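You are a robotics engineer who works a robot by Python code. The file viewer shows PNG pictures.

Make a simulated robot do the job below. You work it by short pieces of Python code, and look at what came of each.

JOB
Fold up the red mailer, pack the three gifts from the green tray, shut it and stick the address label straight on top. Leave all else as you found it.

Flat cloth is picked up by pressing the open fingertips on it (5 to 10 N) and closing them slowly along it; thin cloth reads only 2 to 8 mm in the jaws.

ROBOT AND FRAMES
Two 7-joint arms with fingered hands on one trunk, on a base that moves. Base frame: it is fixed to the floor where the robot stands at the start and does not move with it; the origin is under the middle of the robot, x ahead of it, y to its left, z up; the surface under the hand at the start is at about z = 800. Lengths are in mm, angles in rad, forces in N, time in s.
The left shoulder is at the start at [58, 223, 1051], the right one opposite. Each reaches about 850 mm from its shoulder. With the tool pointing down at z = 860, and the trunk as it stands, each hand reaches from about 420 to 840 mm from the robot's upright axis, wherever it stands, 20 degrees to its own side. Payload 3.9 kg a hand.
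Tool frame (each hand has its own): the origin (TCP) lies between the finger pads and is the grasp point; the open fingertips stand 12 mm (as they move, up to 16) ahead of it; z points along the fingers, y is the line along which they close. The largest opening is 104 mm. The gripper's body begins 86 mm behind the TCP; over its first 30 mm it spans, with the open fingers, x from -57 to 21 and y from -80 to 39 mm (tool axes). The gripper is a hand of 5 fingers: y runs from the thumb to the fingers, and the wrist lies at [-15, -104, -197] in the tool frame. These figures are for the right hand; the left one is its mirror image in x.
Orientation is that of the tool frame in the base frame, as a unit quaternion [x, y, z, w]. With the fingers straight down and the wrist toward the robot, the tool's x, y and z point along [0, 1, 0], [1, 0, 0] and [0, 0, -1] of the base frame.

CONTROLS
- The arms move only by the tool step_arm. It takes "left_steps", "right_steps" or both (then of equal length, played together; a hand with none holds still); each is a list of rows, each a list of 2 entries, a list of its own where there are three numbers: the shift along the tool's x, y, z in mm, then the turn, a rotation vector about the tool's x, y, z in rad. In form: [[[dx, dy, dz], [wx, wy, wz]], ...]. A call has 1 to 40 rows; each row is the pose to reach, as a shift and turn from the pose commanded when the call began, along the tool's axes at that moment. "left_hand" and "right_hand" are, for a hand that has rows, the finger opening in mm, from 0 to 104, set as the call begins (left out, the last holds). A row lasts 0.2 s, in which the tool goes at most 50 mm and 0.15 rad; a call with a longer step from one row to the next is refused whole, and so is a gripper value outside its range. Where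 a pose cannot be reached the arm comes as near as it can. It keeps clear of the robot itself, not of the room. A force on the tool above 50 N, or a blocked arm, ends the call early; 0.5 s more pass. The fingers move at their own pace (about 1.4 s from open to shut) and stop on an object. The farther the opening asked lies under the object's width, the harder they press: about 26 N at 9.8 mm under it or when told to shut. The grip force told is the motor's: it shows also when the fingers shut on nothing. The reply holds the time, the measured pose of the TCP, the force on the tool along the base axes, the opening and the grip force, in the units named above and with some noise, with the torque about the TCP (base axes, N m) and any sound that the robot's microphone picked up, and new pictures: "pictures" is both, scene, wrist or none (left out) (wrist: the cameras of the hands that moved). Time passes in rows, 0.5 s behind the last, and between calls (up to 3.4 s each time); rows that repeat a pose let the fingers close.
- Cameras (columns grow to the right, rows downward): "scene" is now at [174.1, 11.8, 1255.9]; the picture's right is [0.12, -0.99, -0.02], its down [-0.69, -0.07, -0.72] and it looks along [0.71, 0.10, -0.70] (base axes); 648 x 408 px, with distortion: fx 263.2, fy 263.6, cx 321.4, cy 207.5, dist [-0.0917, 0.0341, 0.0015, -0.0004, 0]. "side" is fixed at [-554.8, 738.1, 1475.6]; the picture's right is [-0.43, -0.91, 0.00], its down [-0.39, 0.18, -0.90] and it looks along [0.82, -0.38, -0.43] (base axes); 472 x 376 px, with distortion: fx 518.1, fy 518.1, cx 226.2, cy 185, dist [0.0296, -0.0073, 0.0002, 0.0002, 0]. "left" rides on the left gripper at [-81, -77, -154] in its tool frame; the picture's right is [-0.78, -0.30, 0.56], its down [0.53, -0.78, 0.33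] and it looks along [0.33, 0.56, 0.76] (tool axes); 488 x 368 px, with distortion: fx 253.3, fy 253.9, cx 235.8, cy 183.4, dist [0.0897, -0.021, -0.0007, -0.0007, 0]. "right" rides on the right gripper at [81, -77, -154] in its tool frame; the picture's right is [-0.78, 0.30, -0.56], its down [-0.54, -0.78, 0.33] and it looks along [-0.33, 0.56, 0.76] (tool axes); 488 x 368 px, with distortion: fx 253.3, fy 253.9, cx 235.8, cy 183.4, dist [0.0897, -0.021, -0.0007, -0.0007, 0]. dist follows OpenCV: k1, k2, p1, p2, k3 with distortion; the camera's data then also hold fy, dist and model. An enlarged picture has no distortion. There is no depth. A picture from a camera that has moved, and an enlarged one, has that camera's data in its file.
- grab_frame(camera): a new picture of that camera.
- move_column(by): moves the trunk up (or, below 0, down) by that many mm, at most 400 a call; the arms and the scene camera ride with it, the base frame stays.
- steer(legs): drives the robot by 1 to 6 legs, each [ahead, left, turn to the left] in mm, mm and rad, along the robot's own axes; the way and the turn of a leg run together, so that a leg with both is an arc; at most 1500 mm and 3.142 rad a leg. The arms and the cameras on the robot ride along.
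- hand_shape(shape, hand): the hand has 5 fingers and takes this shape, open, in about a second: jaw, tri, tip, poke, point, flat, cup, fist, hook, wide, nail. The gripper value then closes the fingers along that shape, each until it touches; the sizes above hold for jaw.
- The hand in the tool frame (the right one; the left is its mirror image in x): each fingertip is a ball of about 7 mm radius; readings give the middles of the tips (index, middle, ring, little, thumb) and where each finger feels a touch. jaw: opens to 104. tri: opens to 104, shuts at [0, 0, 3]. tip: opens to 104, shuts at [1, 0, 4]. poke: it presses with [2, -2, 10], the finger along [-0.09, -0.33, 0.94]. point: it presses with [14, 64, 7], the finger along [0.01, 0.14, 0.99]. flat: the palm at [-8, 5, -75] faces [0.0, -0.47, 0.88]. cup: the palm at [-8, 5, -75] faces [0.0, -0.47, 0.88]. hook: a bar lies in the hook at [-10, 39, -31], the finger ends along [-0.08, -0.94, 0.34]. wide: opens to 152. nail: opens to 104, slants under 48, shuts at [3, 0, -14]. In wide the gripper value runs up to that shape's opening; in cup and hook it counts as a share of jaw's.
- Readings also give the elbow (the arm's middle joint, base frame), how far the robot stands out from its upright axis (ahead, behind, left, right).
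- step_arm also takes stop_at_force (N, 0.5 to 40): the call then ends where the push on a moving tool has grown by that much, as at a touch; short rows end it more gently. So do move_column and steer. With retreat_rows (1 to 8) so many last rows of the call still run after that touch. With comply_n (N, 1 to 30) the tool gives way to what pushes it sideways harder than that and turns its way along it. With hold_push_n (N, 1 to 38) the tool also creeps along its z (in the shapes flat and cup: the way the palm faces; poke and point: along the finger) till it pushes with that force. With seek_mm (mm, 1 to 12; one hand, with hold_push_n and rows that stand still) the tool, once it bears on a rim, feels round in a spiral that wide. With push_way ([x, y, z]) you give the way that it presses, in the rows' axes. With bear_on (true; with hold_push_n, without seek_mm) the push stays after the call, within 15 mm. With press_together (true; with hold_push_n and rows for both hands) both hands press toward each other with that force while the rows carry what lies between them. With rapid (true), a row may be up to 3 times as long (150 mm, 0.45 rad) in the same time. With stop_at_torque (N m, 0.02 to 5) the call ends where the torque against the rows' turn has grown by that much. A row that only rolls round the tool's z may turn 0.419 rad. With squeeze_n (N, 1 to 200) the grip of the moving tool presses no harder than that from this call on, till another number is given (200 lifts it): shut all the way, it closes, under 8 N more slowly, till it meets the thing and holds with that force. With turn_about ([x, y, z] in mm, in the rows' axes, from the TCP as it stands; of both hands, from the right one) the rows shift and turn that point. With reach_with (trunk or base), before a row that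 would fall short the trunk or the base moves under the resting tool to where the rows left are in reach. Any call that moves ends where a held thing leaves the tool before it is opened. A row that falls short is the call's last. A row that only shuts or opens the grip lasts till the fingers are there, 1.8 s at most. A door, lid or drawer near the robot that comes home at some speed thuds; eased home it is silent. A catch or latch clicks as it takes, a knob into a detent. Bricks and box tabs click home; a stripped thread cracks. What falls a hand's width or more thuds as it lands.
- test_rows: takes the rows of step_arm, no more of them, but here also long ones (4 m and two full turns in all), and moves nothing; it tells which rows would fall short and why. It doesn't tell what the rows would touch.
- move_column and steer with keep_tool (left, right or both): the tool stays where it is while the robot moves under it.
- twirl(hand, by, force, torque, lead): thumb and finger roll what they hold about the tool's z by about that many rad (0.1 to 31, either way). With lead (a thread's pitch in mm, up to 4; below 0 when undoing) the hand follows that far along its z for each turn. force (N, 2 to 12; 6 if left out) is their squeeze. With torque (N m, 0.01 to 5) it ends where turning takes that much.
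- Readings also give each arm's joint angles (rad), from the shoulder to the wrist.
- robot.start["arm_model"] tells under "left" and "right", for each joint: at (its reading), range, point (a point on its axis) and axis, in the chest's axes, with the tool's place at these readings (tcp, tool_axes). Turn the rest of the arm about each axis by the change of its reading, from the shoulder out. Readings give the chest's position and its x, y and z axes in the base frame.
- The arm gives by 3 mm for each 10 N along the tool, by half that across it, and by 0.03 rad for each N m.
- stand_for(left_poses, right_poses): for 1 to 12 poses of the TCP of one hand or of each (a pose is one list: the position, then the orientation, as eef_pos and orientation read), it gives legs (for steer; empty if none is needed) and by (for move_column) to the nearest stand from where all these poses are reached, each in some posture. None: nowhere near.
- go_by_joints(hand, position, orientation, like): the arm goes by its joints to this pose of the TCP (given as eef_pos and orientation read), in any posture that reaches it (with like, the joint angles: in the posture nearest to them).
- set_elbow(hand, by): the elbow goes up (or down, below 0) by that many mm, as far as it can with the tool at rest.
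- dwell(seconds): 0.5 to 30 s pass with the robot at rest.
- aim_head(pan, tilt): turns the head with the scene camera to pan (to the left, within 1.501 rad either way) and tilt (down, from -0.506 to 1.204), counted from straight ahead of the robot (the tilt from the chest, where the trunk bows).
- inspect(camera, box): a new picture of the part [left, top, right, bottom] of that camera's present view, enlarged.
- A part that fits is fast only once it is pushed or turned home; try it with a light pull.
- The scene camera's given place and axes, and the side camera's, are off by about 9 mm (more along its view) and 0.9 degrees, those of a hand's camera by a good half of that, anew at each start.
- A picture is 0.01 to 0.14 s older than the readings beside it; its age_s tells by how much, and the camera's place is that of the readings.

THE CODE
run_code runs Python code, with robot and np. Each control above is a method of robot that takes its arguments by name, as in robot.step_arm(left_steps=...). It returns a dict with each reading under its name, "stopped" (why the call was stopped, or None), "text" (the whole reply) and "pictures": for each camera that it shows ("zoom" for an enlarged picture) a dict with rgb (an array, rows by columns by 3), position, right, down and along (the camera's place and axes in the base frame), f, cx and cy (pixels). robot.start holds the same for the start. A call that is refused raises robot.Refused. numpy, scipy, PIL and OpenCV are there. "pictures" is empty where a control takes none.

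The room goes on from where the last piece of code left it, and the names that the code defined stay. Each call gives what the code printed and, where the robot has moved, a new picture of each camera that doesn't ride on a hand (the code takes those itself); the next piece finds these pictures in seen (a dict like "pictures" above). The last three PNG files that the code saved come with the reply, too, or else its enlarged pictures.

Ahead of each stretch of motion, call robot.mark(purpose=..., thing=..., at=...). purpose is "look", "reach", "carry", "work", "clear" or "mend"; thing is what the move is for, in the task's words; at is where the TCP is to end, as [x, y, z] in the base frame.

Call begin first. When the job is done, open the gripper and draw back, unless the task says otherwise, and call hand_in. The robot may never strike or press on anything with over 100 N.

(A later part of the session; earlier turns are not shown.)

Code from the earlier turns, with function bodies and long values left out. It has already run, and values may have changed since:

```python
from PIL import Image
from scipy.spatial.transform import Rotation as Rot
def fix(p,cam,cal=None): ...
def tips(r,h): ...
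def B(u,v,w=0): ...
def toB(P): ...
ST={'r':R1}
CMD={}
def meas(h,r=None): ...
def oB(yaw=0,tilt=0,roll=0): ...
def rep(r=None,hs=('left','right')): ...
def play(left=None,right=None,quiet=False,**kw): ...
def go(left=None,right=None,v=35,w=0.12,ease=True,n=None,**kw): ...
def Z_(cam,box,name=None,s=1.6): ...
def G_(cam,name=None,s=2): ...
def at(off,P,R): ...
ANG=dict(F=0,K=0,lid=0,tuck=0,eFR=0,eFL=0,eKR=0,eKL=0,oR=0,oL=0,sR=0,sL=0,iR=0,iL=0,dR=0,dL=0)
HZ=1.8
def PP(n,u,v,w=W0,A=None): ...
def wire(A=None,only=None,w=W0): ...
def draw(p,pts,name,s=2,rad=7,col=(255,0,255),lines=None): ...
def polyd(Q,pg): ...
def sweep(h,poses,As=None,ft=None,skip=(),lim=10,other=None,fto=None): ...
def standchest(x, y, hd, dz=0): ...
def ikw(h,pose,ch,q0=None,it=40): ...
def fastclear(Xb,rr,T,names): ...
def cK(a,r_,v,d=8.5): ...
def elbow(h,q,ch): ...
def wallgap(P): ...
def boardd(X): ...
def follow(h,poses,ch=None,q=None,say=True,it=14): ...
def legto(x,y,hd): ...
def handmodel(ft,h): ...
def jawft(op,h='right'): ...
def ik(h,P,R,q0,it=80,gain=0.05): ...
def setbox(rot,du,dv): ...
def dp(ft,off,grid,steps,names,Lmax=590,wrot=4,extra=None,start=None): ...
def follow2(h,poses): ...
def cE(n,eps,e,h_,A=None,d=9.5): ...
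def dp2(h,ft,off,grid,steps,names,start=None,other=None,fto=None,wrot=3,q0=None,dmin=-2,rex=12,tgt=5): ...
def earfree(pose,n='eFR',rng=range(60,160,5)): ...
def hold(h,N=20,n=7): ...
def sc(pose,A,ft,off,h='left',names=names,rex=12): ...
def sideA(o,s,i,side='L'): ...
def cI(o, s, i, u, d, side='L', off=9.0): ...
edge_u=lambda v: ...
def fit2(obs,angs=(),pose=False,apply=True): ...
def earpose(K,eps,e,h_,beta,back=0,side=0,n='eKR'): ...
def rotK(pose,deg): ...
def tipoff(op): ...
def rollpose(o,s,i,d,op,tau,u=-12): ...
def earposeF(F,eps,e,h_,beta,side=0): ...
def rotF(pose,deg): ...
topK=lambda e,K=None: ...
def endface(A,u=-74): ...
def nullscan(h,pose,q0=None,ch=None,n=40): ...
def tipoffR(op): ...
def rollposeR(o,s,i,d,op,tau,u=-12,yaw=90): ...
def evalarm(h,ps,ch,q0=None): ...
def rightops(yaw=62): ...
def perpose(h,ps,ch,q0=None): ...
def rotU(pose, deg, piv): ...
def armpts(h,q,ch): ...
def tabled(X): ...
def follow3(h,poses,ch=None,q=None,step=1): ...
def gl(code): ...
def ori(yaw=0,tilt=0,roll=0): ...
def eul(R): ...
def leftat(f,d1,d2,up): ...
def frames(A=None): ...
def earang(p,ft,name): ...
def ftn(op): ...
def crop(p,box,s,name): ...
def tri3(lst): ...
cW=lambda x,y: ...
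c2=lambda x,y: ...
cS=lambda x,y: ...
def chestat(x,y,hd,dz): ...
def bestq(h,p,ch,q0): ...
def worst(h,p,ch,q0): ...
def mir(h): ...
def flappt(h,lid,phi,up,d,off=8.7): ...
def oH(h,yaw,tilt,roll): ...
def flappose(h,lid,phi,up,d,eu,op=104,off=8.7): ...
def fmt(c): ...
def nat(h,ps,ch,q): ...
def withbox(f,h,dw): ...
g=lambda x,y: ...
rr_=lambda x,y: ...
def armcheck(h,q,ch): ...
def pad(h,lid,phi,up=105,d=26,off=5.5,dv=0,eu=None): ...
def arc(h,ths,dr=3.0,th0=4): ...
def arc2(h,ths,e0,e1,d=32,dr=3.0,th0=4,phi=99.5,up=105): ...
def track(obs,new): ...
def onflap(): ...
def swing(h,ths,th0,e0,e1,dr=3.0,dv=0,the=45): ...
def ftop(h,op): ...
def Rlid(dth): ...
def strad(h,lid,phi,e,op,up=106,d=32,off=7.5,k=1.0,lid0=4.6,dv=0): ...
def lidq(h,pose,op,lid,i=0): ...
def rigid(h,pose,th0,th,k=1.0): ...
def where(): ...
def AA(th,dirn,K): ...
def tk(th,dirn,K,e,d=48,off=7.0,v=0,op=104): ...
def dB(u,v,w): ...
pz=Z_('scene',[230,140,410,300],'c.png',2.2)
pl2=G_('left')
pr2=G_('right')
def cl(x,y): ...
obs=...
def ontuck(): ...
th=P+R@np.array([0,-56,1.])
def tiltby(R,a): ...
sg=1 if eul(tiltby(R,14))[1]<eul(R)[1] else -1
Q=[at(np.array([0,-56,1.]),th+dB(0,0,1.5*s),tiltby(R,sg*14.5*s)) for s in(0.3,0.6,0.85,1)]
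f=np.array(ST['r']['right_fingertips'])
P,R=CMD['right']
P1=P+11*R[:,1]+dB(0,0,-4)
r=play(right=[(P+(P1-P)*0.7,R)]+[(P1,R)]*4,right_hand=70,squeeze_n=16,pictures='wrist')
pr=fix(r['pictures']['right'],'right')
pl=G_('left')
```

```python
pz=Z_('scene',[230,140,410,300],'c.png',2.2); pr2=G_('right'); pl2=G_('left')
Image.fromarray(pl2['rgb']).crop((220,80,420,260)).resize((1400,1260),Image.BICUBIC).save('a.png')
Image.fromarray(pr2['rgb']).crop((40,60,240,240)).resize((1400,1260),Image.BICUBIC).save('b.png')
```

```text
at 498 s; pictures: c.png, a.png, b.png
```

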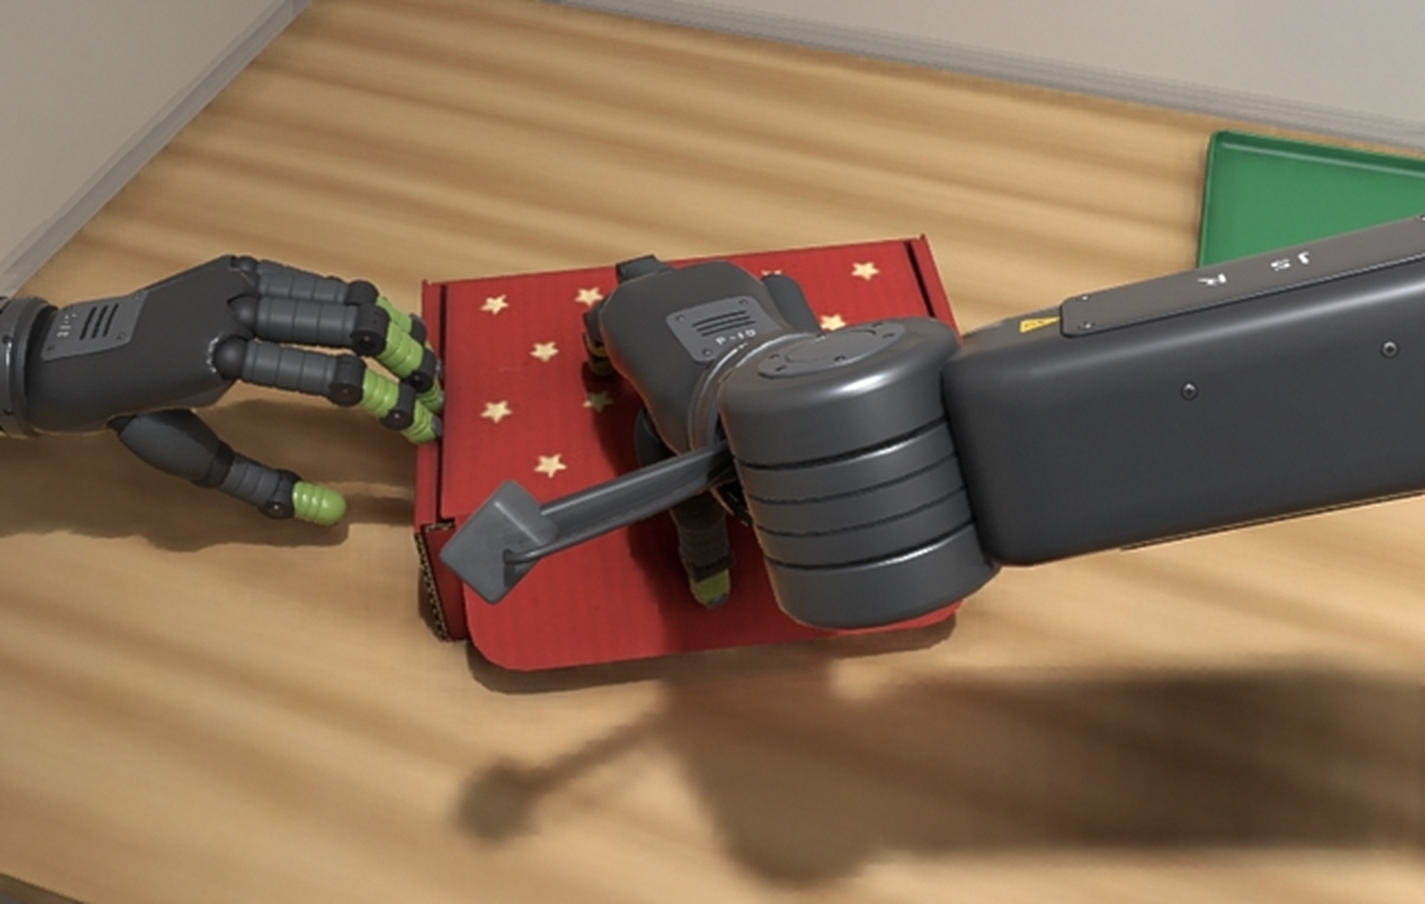

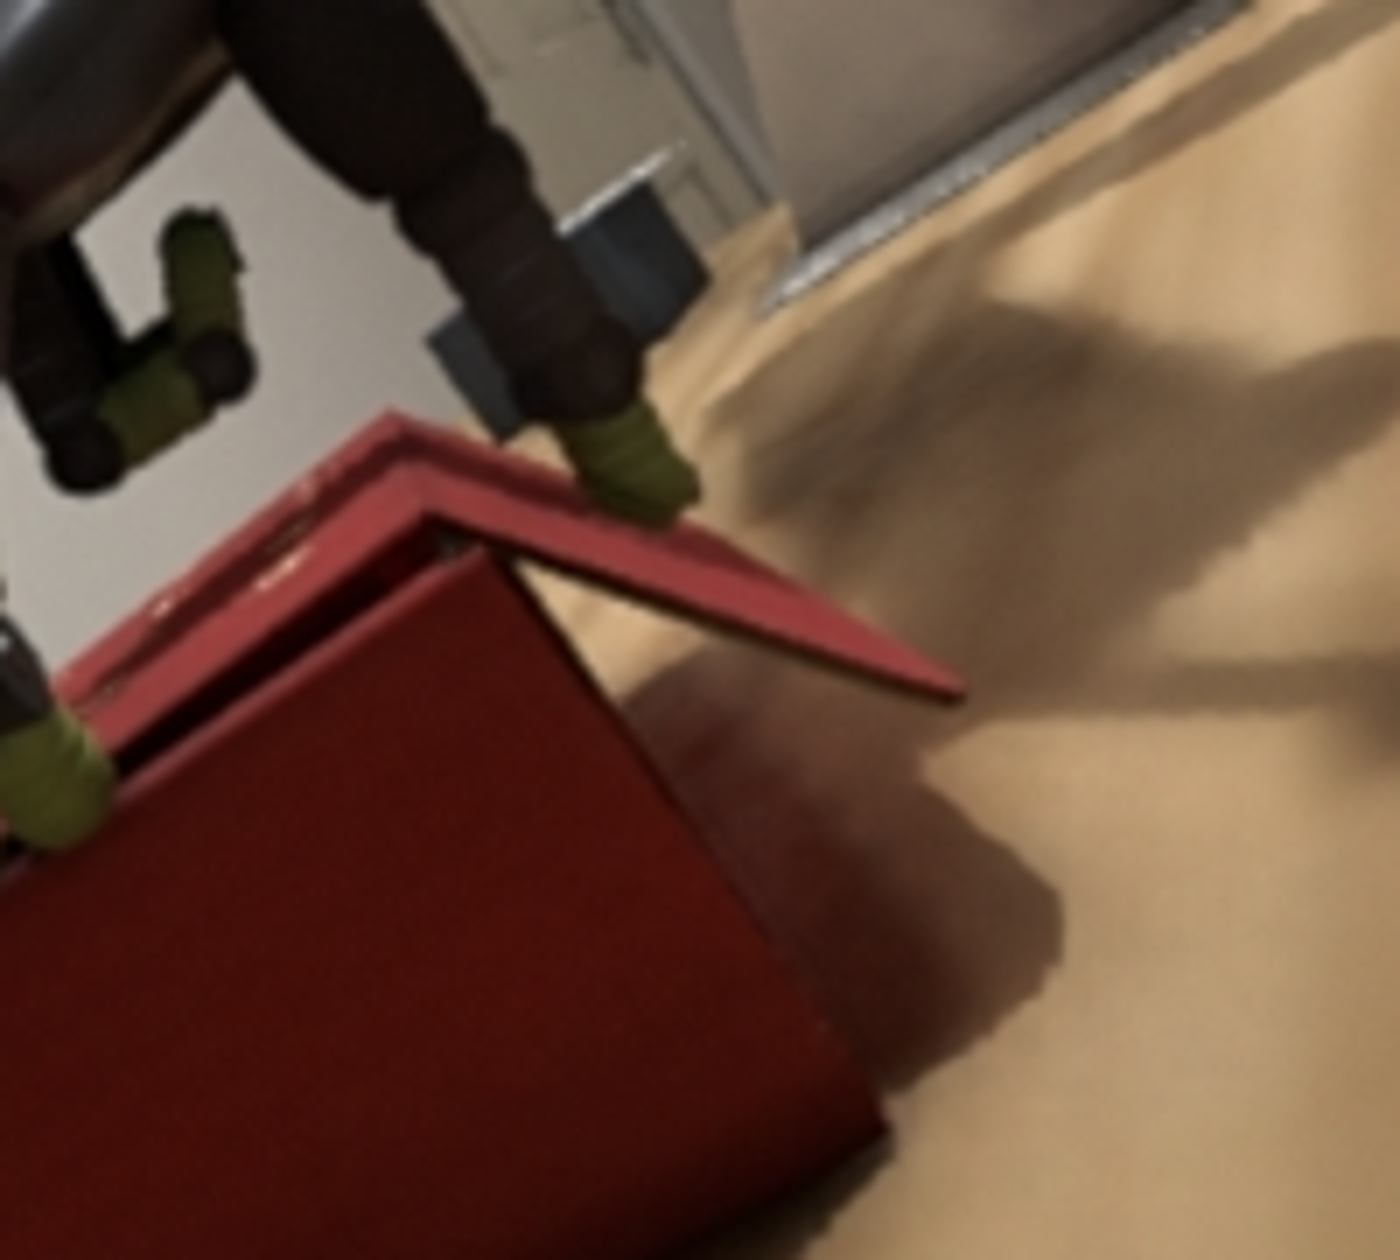

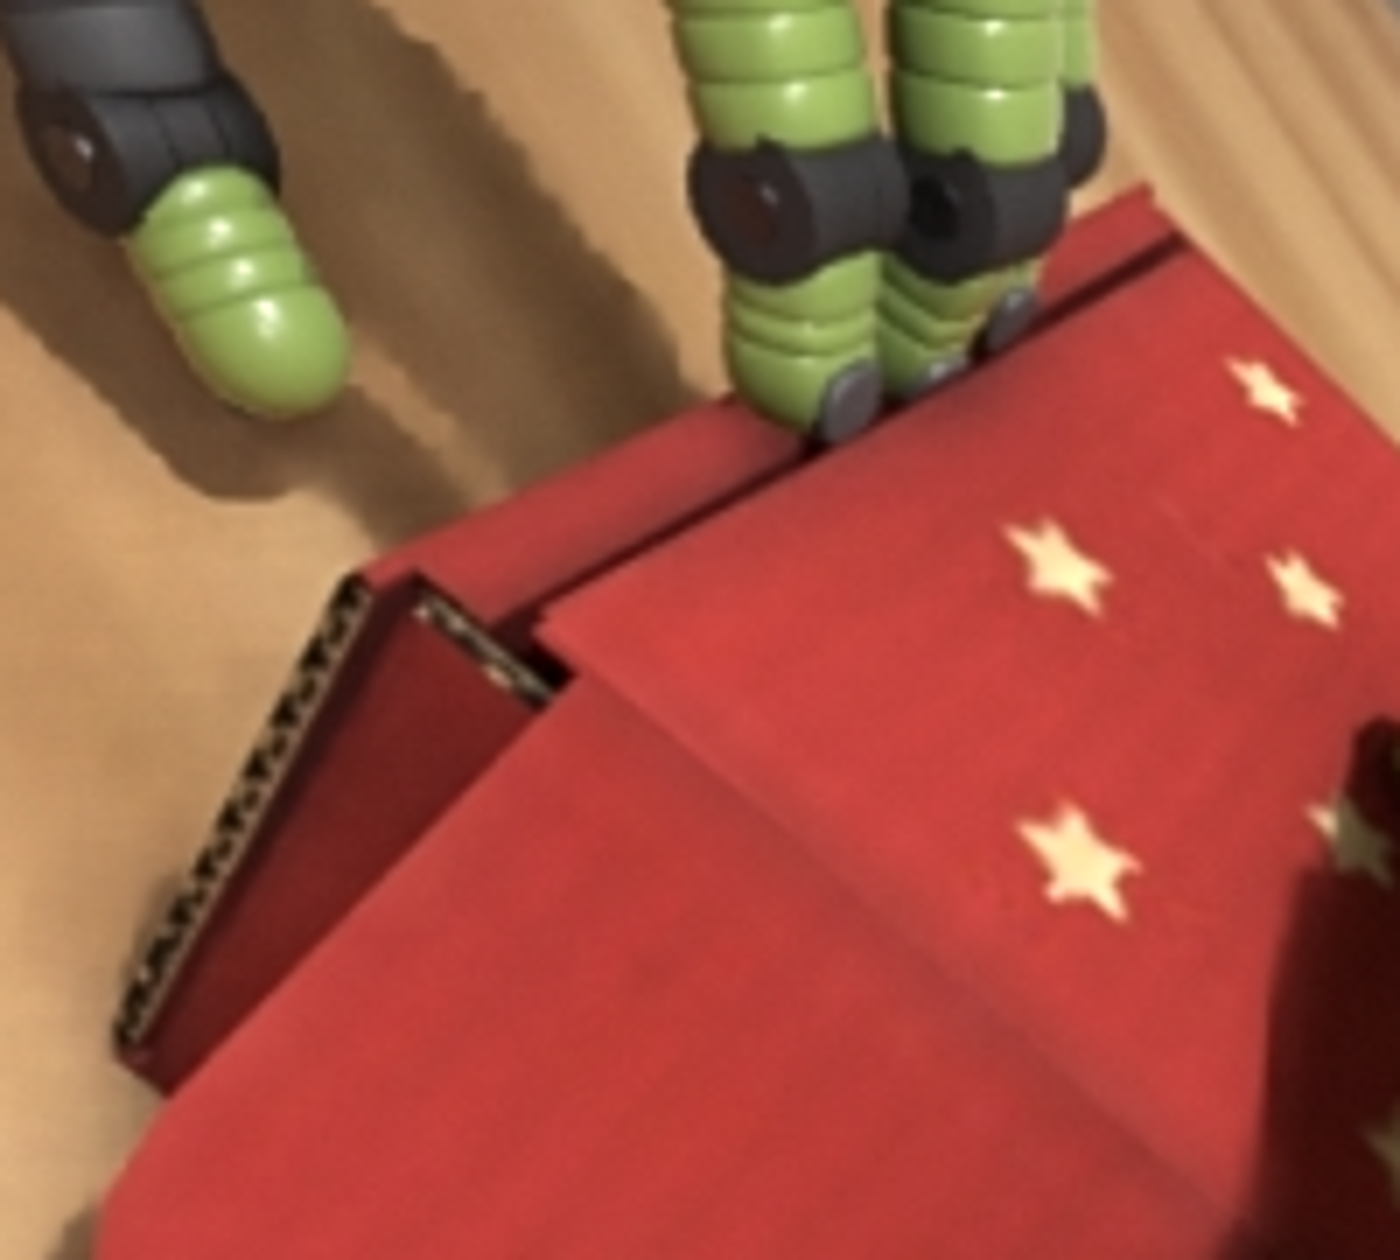

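```python
def cr(x,y): return (40+x/7,60+y/7)
obs=[(pr2,cr(1143,185),1,'oL',(78,198,0.3)),(pr2,cr(350,578),1,'oL',(-78,198,0.3)),(pr2,cr(415,578),1,'F',(-151.7,118,0.3)),(pr2,cr(120,1050),1,'base',(-79,122.5,0)),(pr2,cr(537,628),1,'lid',(301,110.7,0.3)),
(pl2,cl(888,1135),1,'base',(-79,122.5,0)),(pl2,cl(428,505),1,'lid',(301,110.7,0.3)),(pl2,cl(390,408),1,'lid',(301,-110.7,0.3)),(pl2,cl(962,697),1,'tuck',(369,92,1.8)),
(pz,(425,281),2.2,'oL',(78,198,0.3)),(pz,(925,236),2.2,'oR',(78,-198,0.3)),(pz,(440,517),2.2,'lid',(301,110.7,0.3)),(pz,(520,671),2.2,'tuck',(370,84,1.8)),(pz,(445,642),2.2,'base',(-79,122.5,0)),(pz,(447,284),2.2,'lid',(151.5,110.7,0.3)),(pz,(906,241),2.2,'lid',(151.5,-110.7,0.3))]
fit2(obs,('lid','K','tuck','F'),True); ontuck(); print(toB(tips(ST['r'],'left')),eul(CMD['left'][1]),eul(CMD['right'][1]))
print(ST['r']['robot x, y, heading'])
```

```text
box [565.6 413.4 800. ] 22.57 {'lid': 84.7, 'K': 93.1, 'tuck': 58.6, 'F': 92.7} res [1.  1.7 1.5 2.9 1.8 0.4 1.5 1.  0.2 2.3 2.4 0.4 2.6 1.5 0.8 0.6]
thumb on tuck d,v,off [37.4  5.9  5.7] [-102.3    5.9   54.4]
hinge [72.4 -0.  76.7] crease [-77.    0.   82.4] tip [-115.1    0.    24.9] Ftop [-72.9  -0.   76.9]
[[-25.  122.2  83.8]
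 [ -7.8 119.8  85.2]
 [  7.8 120.9  87. ]
 [ 23.  126.9  96.7]
 [-14.9 172.9  27.9]] [-96.  48.   0.] [13. 18.  0.]
[22.8, 236.5, 0.287]
at 498 s; pictures: none, as the robot has not moved
```

```python
P,R=CMD['left']
robot.mark(purpose='work',thing='hold the mailer by its left wall',at=P.tolist())
r=play(left=[(P+dB(0,1.2,0),R)]+[(P+dB(0,2.5,0),R)]*5,hold_push_n=18,push_way=(R.T@[0,0,-1]).tolist(),bear_on=True)
print(toB(tips(r,'left')),r['left_fingertips'])
def tk2(th,dirn,K,e,d=52,off=6.0,v=82): return tk(th,dirn,K,e,d=d,off=off,v=v)
S=[(84,130,(10,20,0),44,8,8),(82,121,(5,18,0),52,8.5,35),(82,121,(-5,16,0),54,8.5,72),(85,128,(-8,18,0),54,8,82),(88,142,(-8,24,0),53,7,82),(88,156,(-8,30,0),52,6,82),(88,168,(-8,34,0),52,5,82),(88,175,(-8,36,0),52,4,82)]
P_=[tk2(a,b,93,e,d,o,v) for a,b,e,d,o,v in S]
sweep('right',P_,[AA(s[0],s[1],93) for s in S],ftop('right',104),lim=9,other=meas('left'),fto=np.array(ST['r']['left_fingertips'])); follow3('right',P_)
print([toB(p+R@ftop('right',104)[4]).round(0).tolist() for p,R in P_]); print([toB(p+R@ftop('right',104)[0]).round(0).tolist() for p,R in P_])
```

```text
left tcpB [-17.8 149.7  55.4] F [ 0.9  0.7 17.6] w 63.5 g 0.1 elbB [-250.9  426.   219.8] marg 0.64
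  > left_touch: [[-5.5, 37.0, 6.8], [11.3, 37.3, 7.3], [27.7, 35.1, 4.2], -, -]
  > right_touch: [[8.7, 51.8, 8.5], [-7.1, 57.1, 11.0], -, -, [-3.0, -57.1, 5.3]]
  > left joints allow a turn about the tool's z of: [0.524, -1.92]
[[-27.4 121.1  82.2]
 [-10.4 118.3  83.6]
 [  7.2 120.   84.9]
 [ 22.1 128.1  94.3]
 [-15.4 172.8  24.4]] [[-6.6, 39.6, 4.5], [10.6, 41.3, 4.6], [28.0, 39.9, 1.2], [42.1, 40.7, -12.0], [-0.1, -38.6, 2.9]]
right {'thT/tuck': (-5.0, 7), 'th/tuck': (-0.9, 7), 'thT/F': (1.2, 7), 'ring/lid': (1.7, 7), 'idxT/lid': (3.2, 4), 'midT/lid': (3.3, 4), 'ring/tuck': (4.9, 6), 'th/F': (5.1, 7), 'ring/F': (8.6, 6)} hands (29, 'midT', 'idxT', 4)
right 0.58/126/189 0.62/154/201 0.50/200/203 0.44/214/186 0.42/220/156 0.39/227/134 0.37/232/120 0.36/235/113 elbow [ 410.8  151.1 1099.8]
[[-115.0, 8.0, 70.0], [-124.0, 35.0, 78.0], [-126.0, 72.0, 77.0], [-124.0, 82.0, 63.0], [-115.0, 82.0, 44.0], [-103.0, 82.0, 37.0], [-93.0, 82.0, 32.0], [-85.0, 82.0, 30.0]]
[[-7.0, 36.0, 109.0], [-13.0, 54.0, 113.0], [-12.0, 71.0, 108.0], [-11.0, 75.0, 98.0], [-7.0, 76.0, 91.0], [-1.0, 76.0, 95.0], [6.0, 77.0, 97.0], [11.0, 77.0, 99.0]]
at 499 s; pictures: scene, side
```

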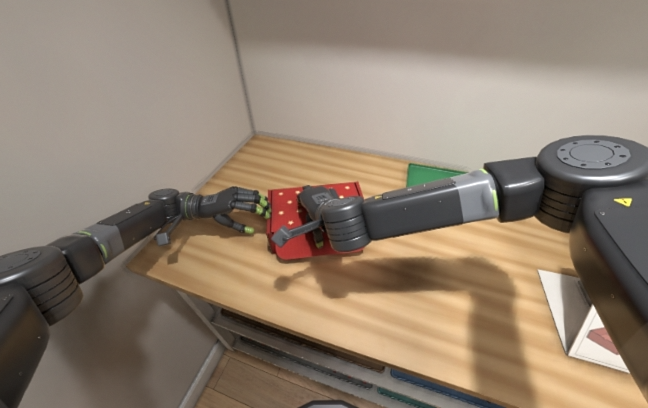

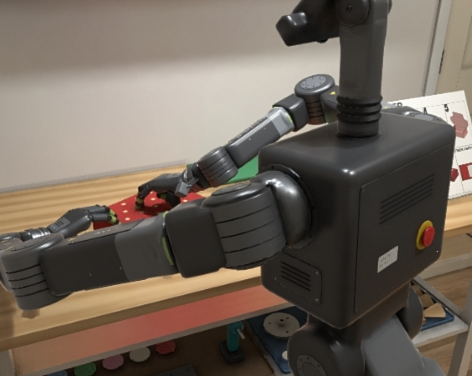

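```python
robot.mark(purpose='work',thing='tuck flap',at=P_[2][0].tolist())
r=go(right=P_[:3],v=16,w=0.08,right_hand=104,squeeze_n=200,pictures='wrist'); print(toB(tips(r,'right')),r['right_fingertips']); rep(r,['left'])
pr=fix(r['pictures']['right'],'right'); pl=G_('left')
ANG.update(AA(82,121,93))
a=draw(pl,list(tips(ST['r'],'right')[[4]]),'a.png',s=3,lines=wire(None,['lid','F','tuck']))
b=draw(pr,list(tips(ST['r'],'right')),'b.png',s=3,lines=wire(None,['lid','F','tuck']))
```

```text
right tcpB [-71.9  67.4  97.4] F [-0.9  0.1  0.8] w 97.1 g 0.2 elbB [-239.7 -230.3  335. ] marg 0.50
  > left_touch: [[-6.3, 33.2, 6.9], [10.8, 32.9, 6.7], -, -, -]
  > right_touch: [-, -, -, -, [1.8, -58.7, 7.9]]
  > right joints allow a turn about the tool's z of: [1.571, -1.222]
[[ -15.    71.5  109.9]
 [ -15.6   54.   110. ]
 [ -96.3   44.3  147.7]
 [-100.3   33.8  155.3]
 [-129.4   72.2   80.3]] [[9.0, 57.6, 3.4], [-8.5, 58.5, 3.5], [-25.0, -7.7, -54.5], [-35.8, -8.6, -62.7], [-0.2, -60.2, 0.7]]
left tcpB [-18.  147.8  58.1] F [-0.3 -2.8 18.6] w 60.8 g 0.0 elbB [-257.6  424.9  221.8] marg 0.65
  > left_touch: [[-6.3, 33.2, 6.9], [10.8, 32.9, 6.7], -, -, -]
  > right_touch: [-, -, -, -, [1.8, -58.7, 7.9]]
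  > right joints allow a turn about the tool's z of: [1.571, -1.222]
at 502 s; pictures: scene, side, a.png, b.png
```

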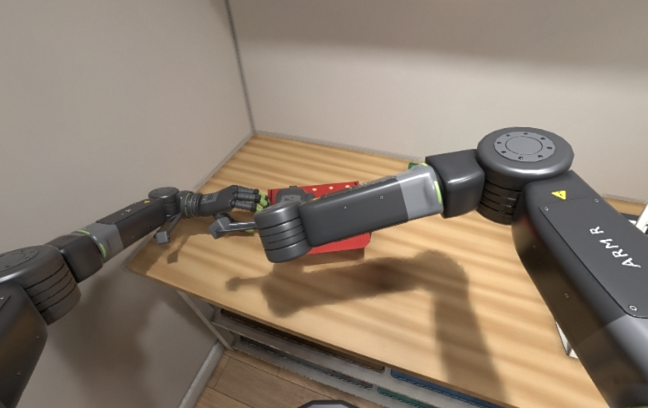

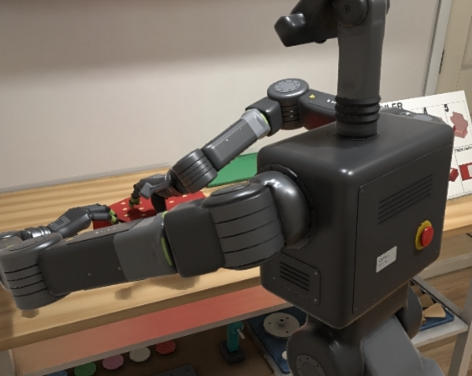

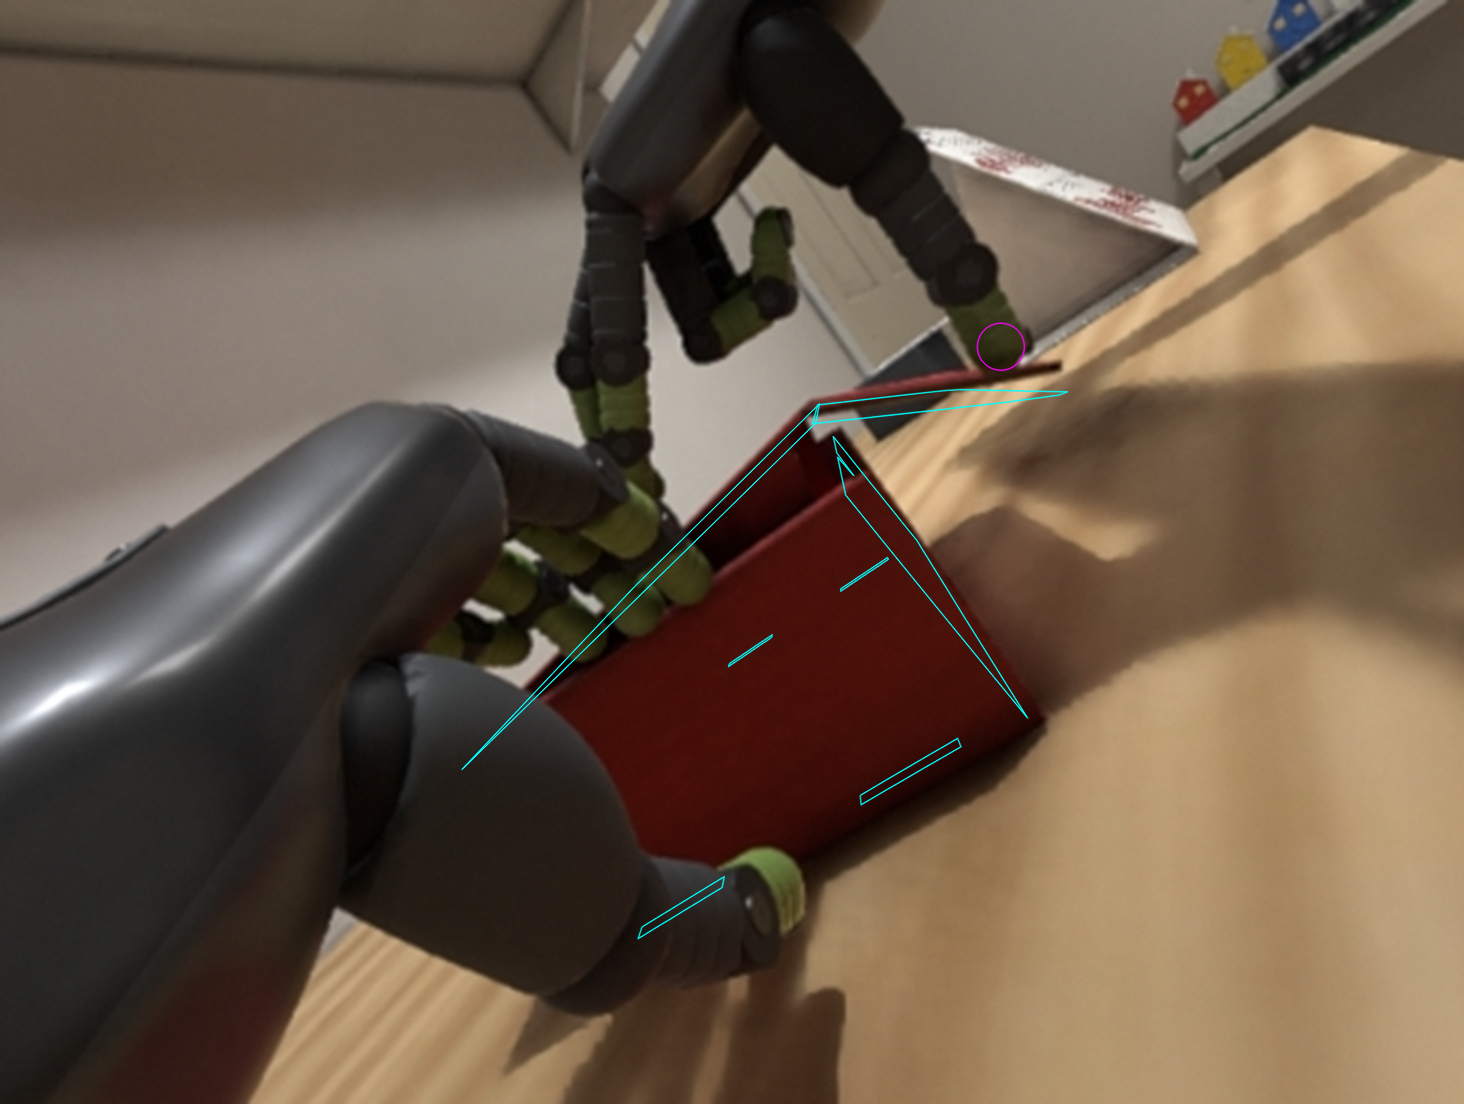

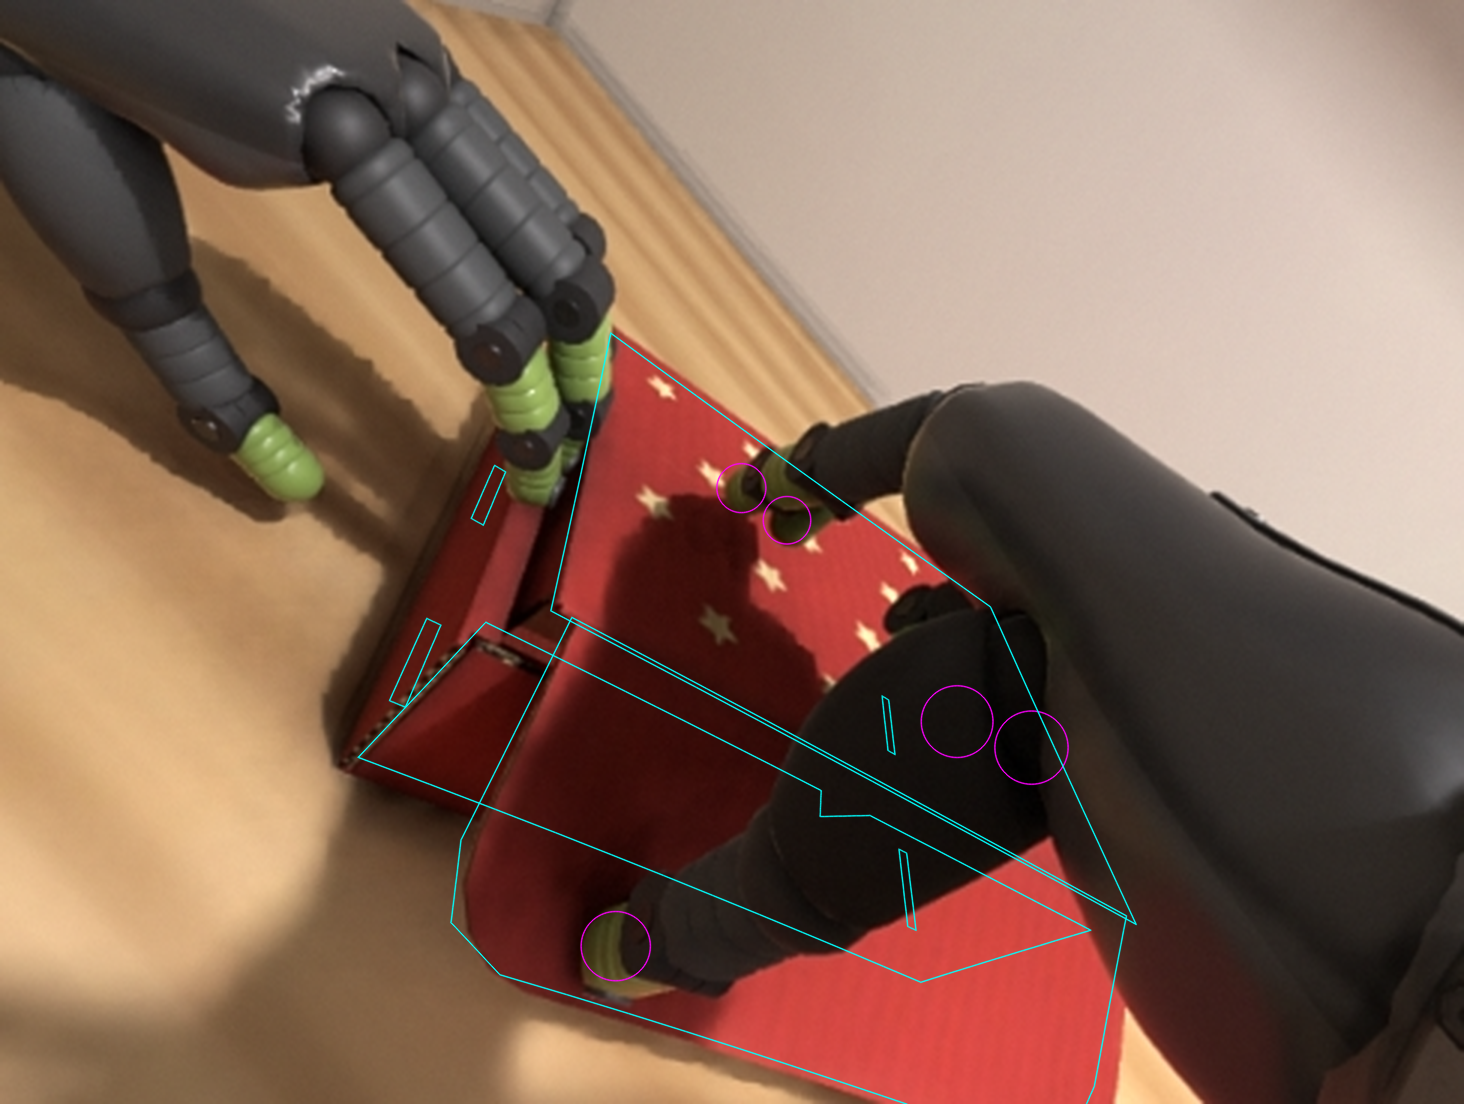

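```python
S=[(84,125,(-7,17,0),52,8.5,78),(87,133,(-8,20,0),51,8,82),(88,142,(-8,24,0),50,7,82),(88,150,(-8,27,0),50,6,82),(88,158,(-8,30,0),50,5,82),(88,165,(-8,33,0),50,4,82),(88,171,(-8,35,0),50,3,82),(88,175,(-8,36,0),50,2.5,82)]
P_=[tk2(a,b,93,e,d,o,v) for a,b,e,d,o,v in S]
robot.mark(purpose='work',thing='tuck flap',at=P_[-1][0].tolist())
r=play(right=P_,stop_at_force=14,pictures='wrist'); print(toB(tips(r,'right')),r['right_fingertips']); rep(r,['left'])
pr=fix(r['pictures']['right'],'right'); pl=G_('left')
ANG.update(AA(88,170,93))
a=draw(pl,list(tips(ST['r'],'right')[[4]]),'a.png',s=3,lines=wire(None,['lid','F','tuck']))
b=draw(pr,list(tips(ST['r'],'right')),'b.png',s=3,lines=wire(None,['lid','F','tuck']))
```

```text
right tcpB [-55.8  76.5  75.8] F [-4.4 -1.8  3.7] w 95.4 g 0.0 elbB [-236.4 -193.8  316.4] marg 0.40
  > left_touch: [[-6.3, 35.6, 6.7], [10.5, 35.2, 6.7], -, -, -]
  > right_touch: [-, -, -, -, [1.1, -56.8, 4.8]]
  > right joints allow a turn about the tool's z of: [1.396, -1.745]
  > stopped in row 6 (right hand): the force on the tool changed by as much as was asked; the commanded pose now lies on the row's line, as far along as the tool got
[[  -2.3   78.6   99.2]
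 [  -3.8   61.2   99.5]
 [ -90.6   55.9  120.7]
 [ -96.5   45.8  127.6]
 [-107.2   82.6   48. ]] [[9.0, 57.6, 3.4], [-8.5, 58.5, 3.5], [-25.0, -7.7, -54.5], [-35.8, -8.6, -62.7], [-0.6, -58.8, 1.0]]
left tcpB [-16.4 150.4  58.1] F [ 0.8 -0.7 16.3] w 61.3 g 0.1 elbB [-253.9  428.3  222.2] marg 0.65
  > left_touch: [[-6.3, 35.6, 6.7], [10.5, 35.2, 6.7], -, -, -]
  > right_touch: [-, -, -, -, [1.1, -56.8, 4.8]]
  > right joints allow a turn about the tool's z of: [1.396, -1.745]
  > stopped in row 6 (right hand): the force on the tool changed by as much as was asked; the commanded pose now lies on the row's line, as far along as the tool got
at 505 s; pictures: scene, side, a.png, b.png
```

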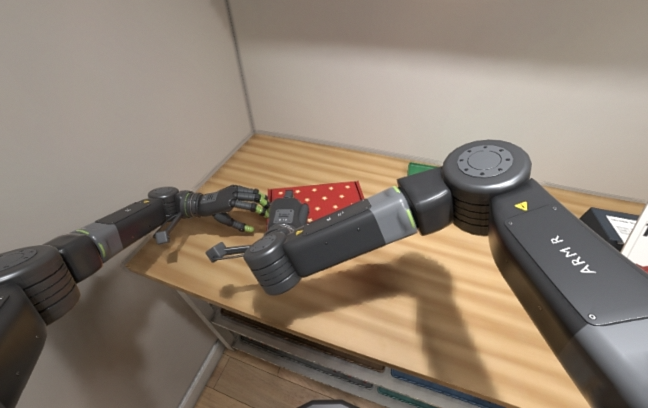

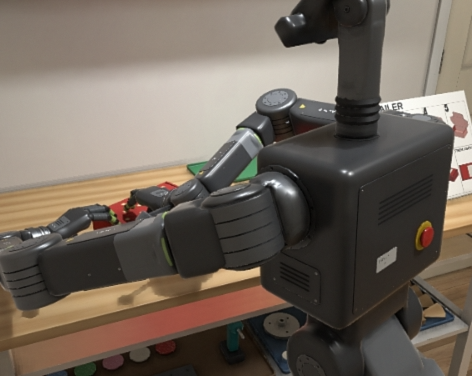

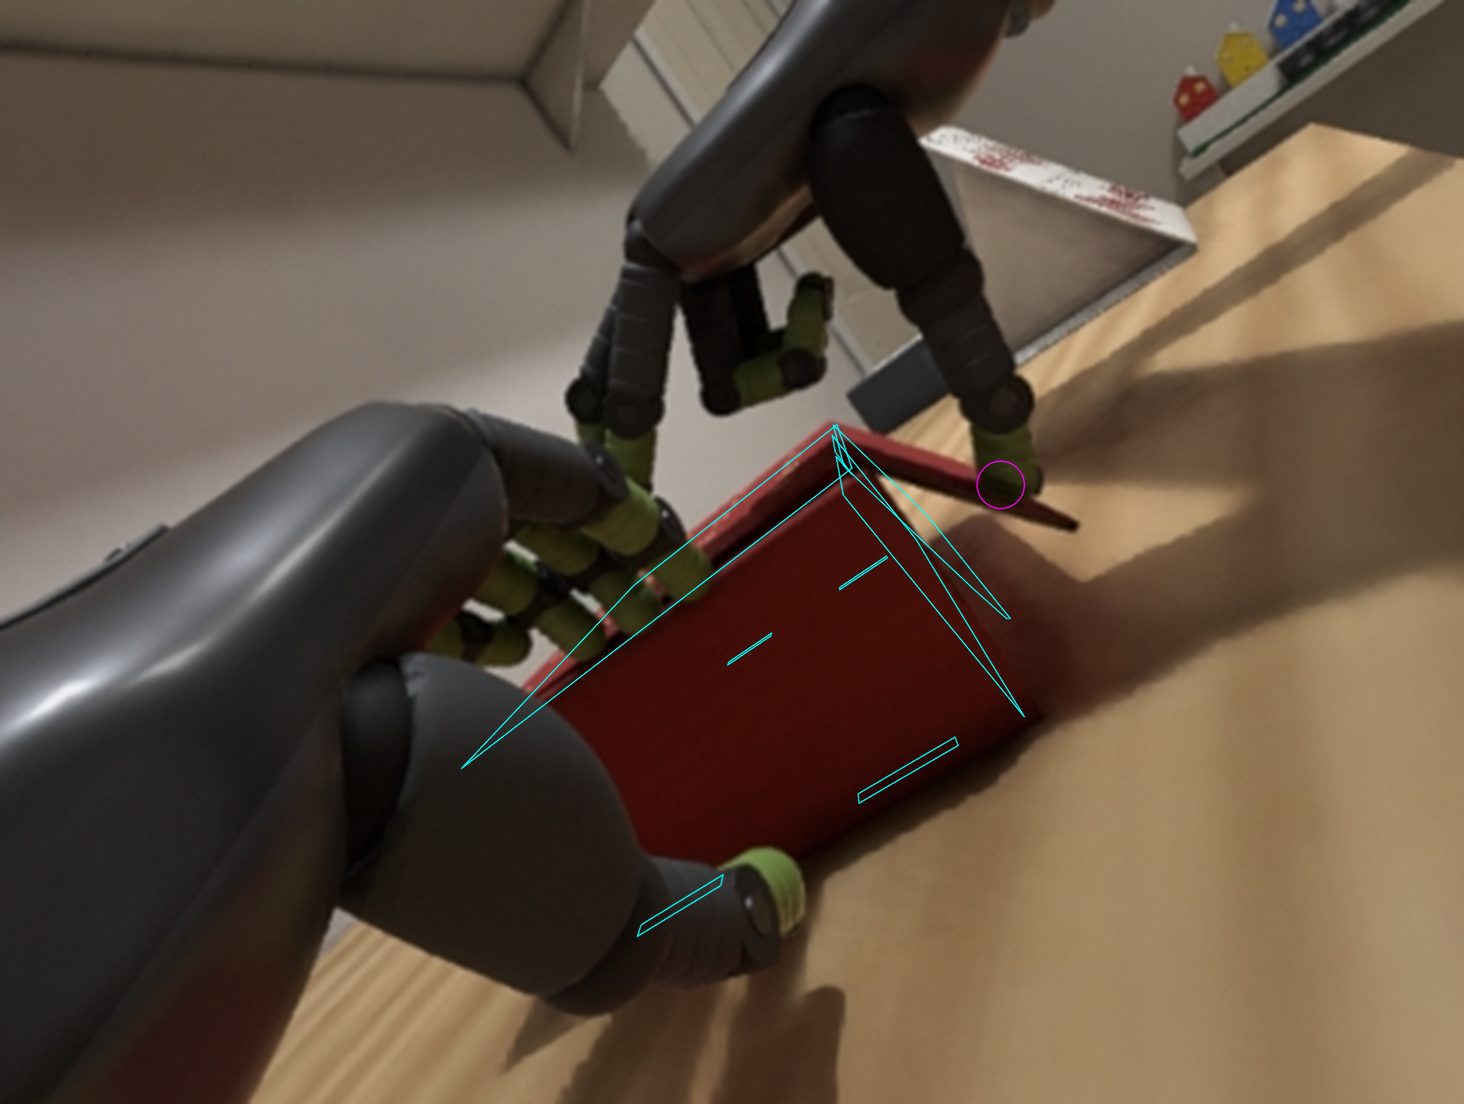

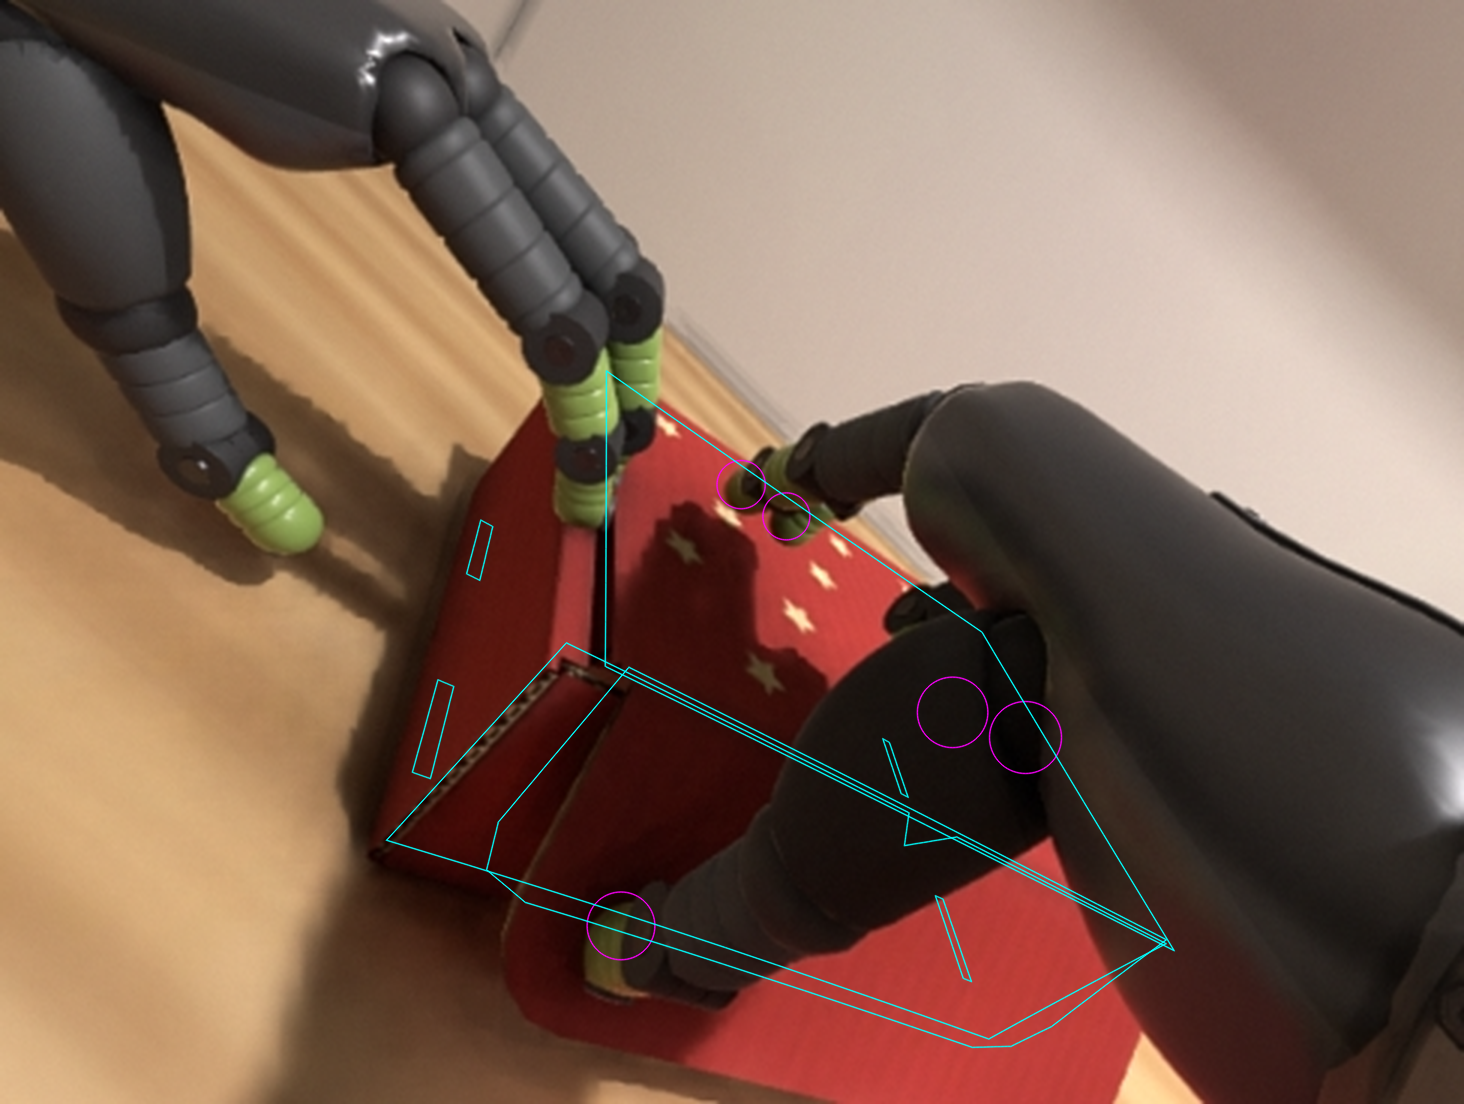

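```python
ft=np.array(ST['r']['right_fingertips']); print(eul(CMD['right'][1]))
def thp(u,w,t,v=82,yaw=-8): return at(ft[4],B(u,v,w),oB(yaw,t,0))
S=[(-103,50,30),(-98,53,30),(-93.5,58,29),(-90,65,28),(-88,73,27),(-86.5,82,26),(-84.5,91,25),(-82,100,24),(-79,108,23)]
P_=[thp(*s) for s in S]
As=[AA(a,b,92) for a,b in[(87,152),(85,158),(83,162),(80,166),(77,167),(73,167),(69,166),(65,165),(61,164)]]
sweep('right',P_,As,ft,lim=9,other=meas('left'),fto=np.array(ST['r']['left_fingertips'])); follow3('right',P_)
robot.mark(purpose='work',thing='tuck flap',at=P_[-1][0].tolist())
r=play(right=P_,stop_at_force=12,pictures='wrist'); print(toB(tips(r,'right')),r['right_fingertips']); rep(r,['left'])
pr=fix(r['pictures']['right'],'right'); pl=G_('left')
ANG.update(AA(61,164,92))
a=draw(pl,list(tips(ST['r'],'right')[[4]]),'a.png',s=3,lines=wire(None,['lid','F','tuck']))
b=draw(pr,list(tips(ST['r'],'right')),'b.png',s=3,lines=wire(None,['lid','F','tuck']))
```

```text
[-7. 27. -0.]
right {'thT/tuck': (-2.4, 2), 'th/tuck': (2.2, 2), 'thT/F': (5.6, 5), 'ring/lid': (7.0, 8), 'ring/tuck': (8.2, 8)} hands (32, 'ring', 'idxT', 0)
right 0.39/229/147 0.39/229/150 0.40/228/157 0.41/227/166 0.41/226/177 0.42/226/188 0.42/225/199 0.43/225/210 0.43/225/220 elbow [ 420.5  130.6 1150.3]
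right tcpB [-24.1  76.8 129.5] F [-0.1  0.2  1.2] w 95.8 g 0.0 elbB [-237.7 -205.3  348.6] marg 0.43
  > left_touch: [[-6.2, 34.8, 6.6], [11.3, 35.4, 6.7], -, -, -]
  > right_touch: [-, -, -, -, [0.1, -57.1, 9.3]]
  > right joints allow a turn about the tool's z of: [1.571, -1.222]
[[ 30.7  78.1 149.6]
 [ 29.1  60.6 149.9]
 [-56.3  56.  176.3]
 [-61.9  45.9 183.4]
 [-74.2  83.5 104.6]] [[9.0, 57.6, 3.4], [-8.5, 58.5, 3.5], [-25.0, -7.7, -54.5], [-35.8, -8.6, -62.7], [-0.3, -56.3, 2.4]]
left tcpB [-15.8 149.6  57. ] F [-0.7 -1.5 17.7] w 61.4 g 0.1 elbB [-253.9  428.3  222.2] marg 0.65
  > left_touch: [[-6.2, 34.8, 6.6], [11.3, 35.4, 6.7], -, -, -]
  > right_touch: [-, -, -, -, [0.1, -57.1, 9.3]]
  > right joints allow a turn about the tool's z of: [1.571, -1.222]
at 508 s; pictures: scene, side, a.png, b.png
```

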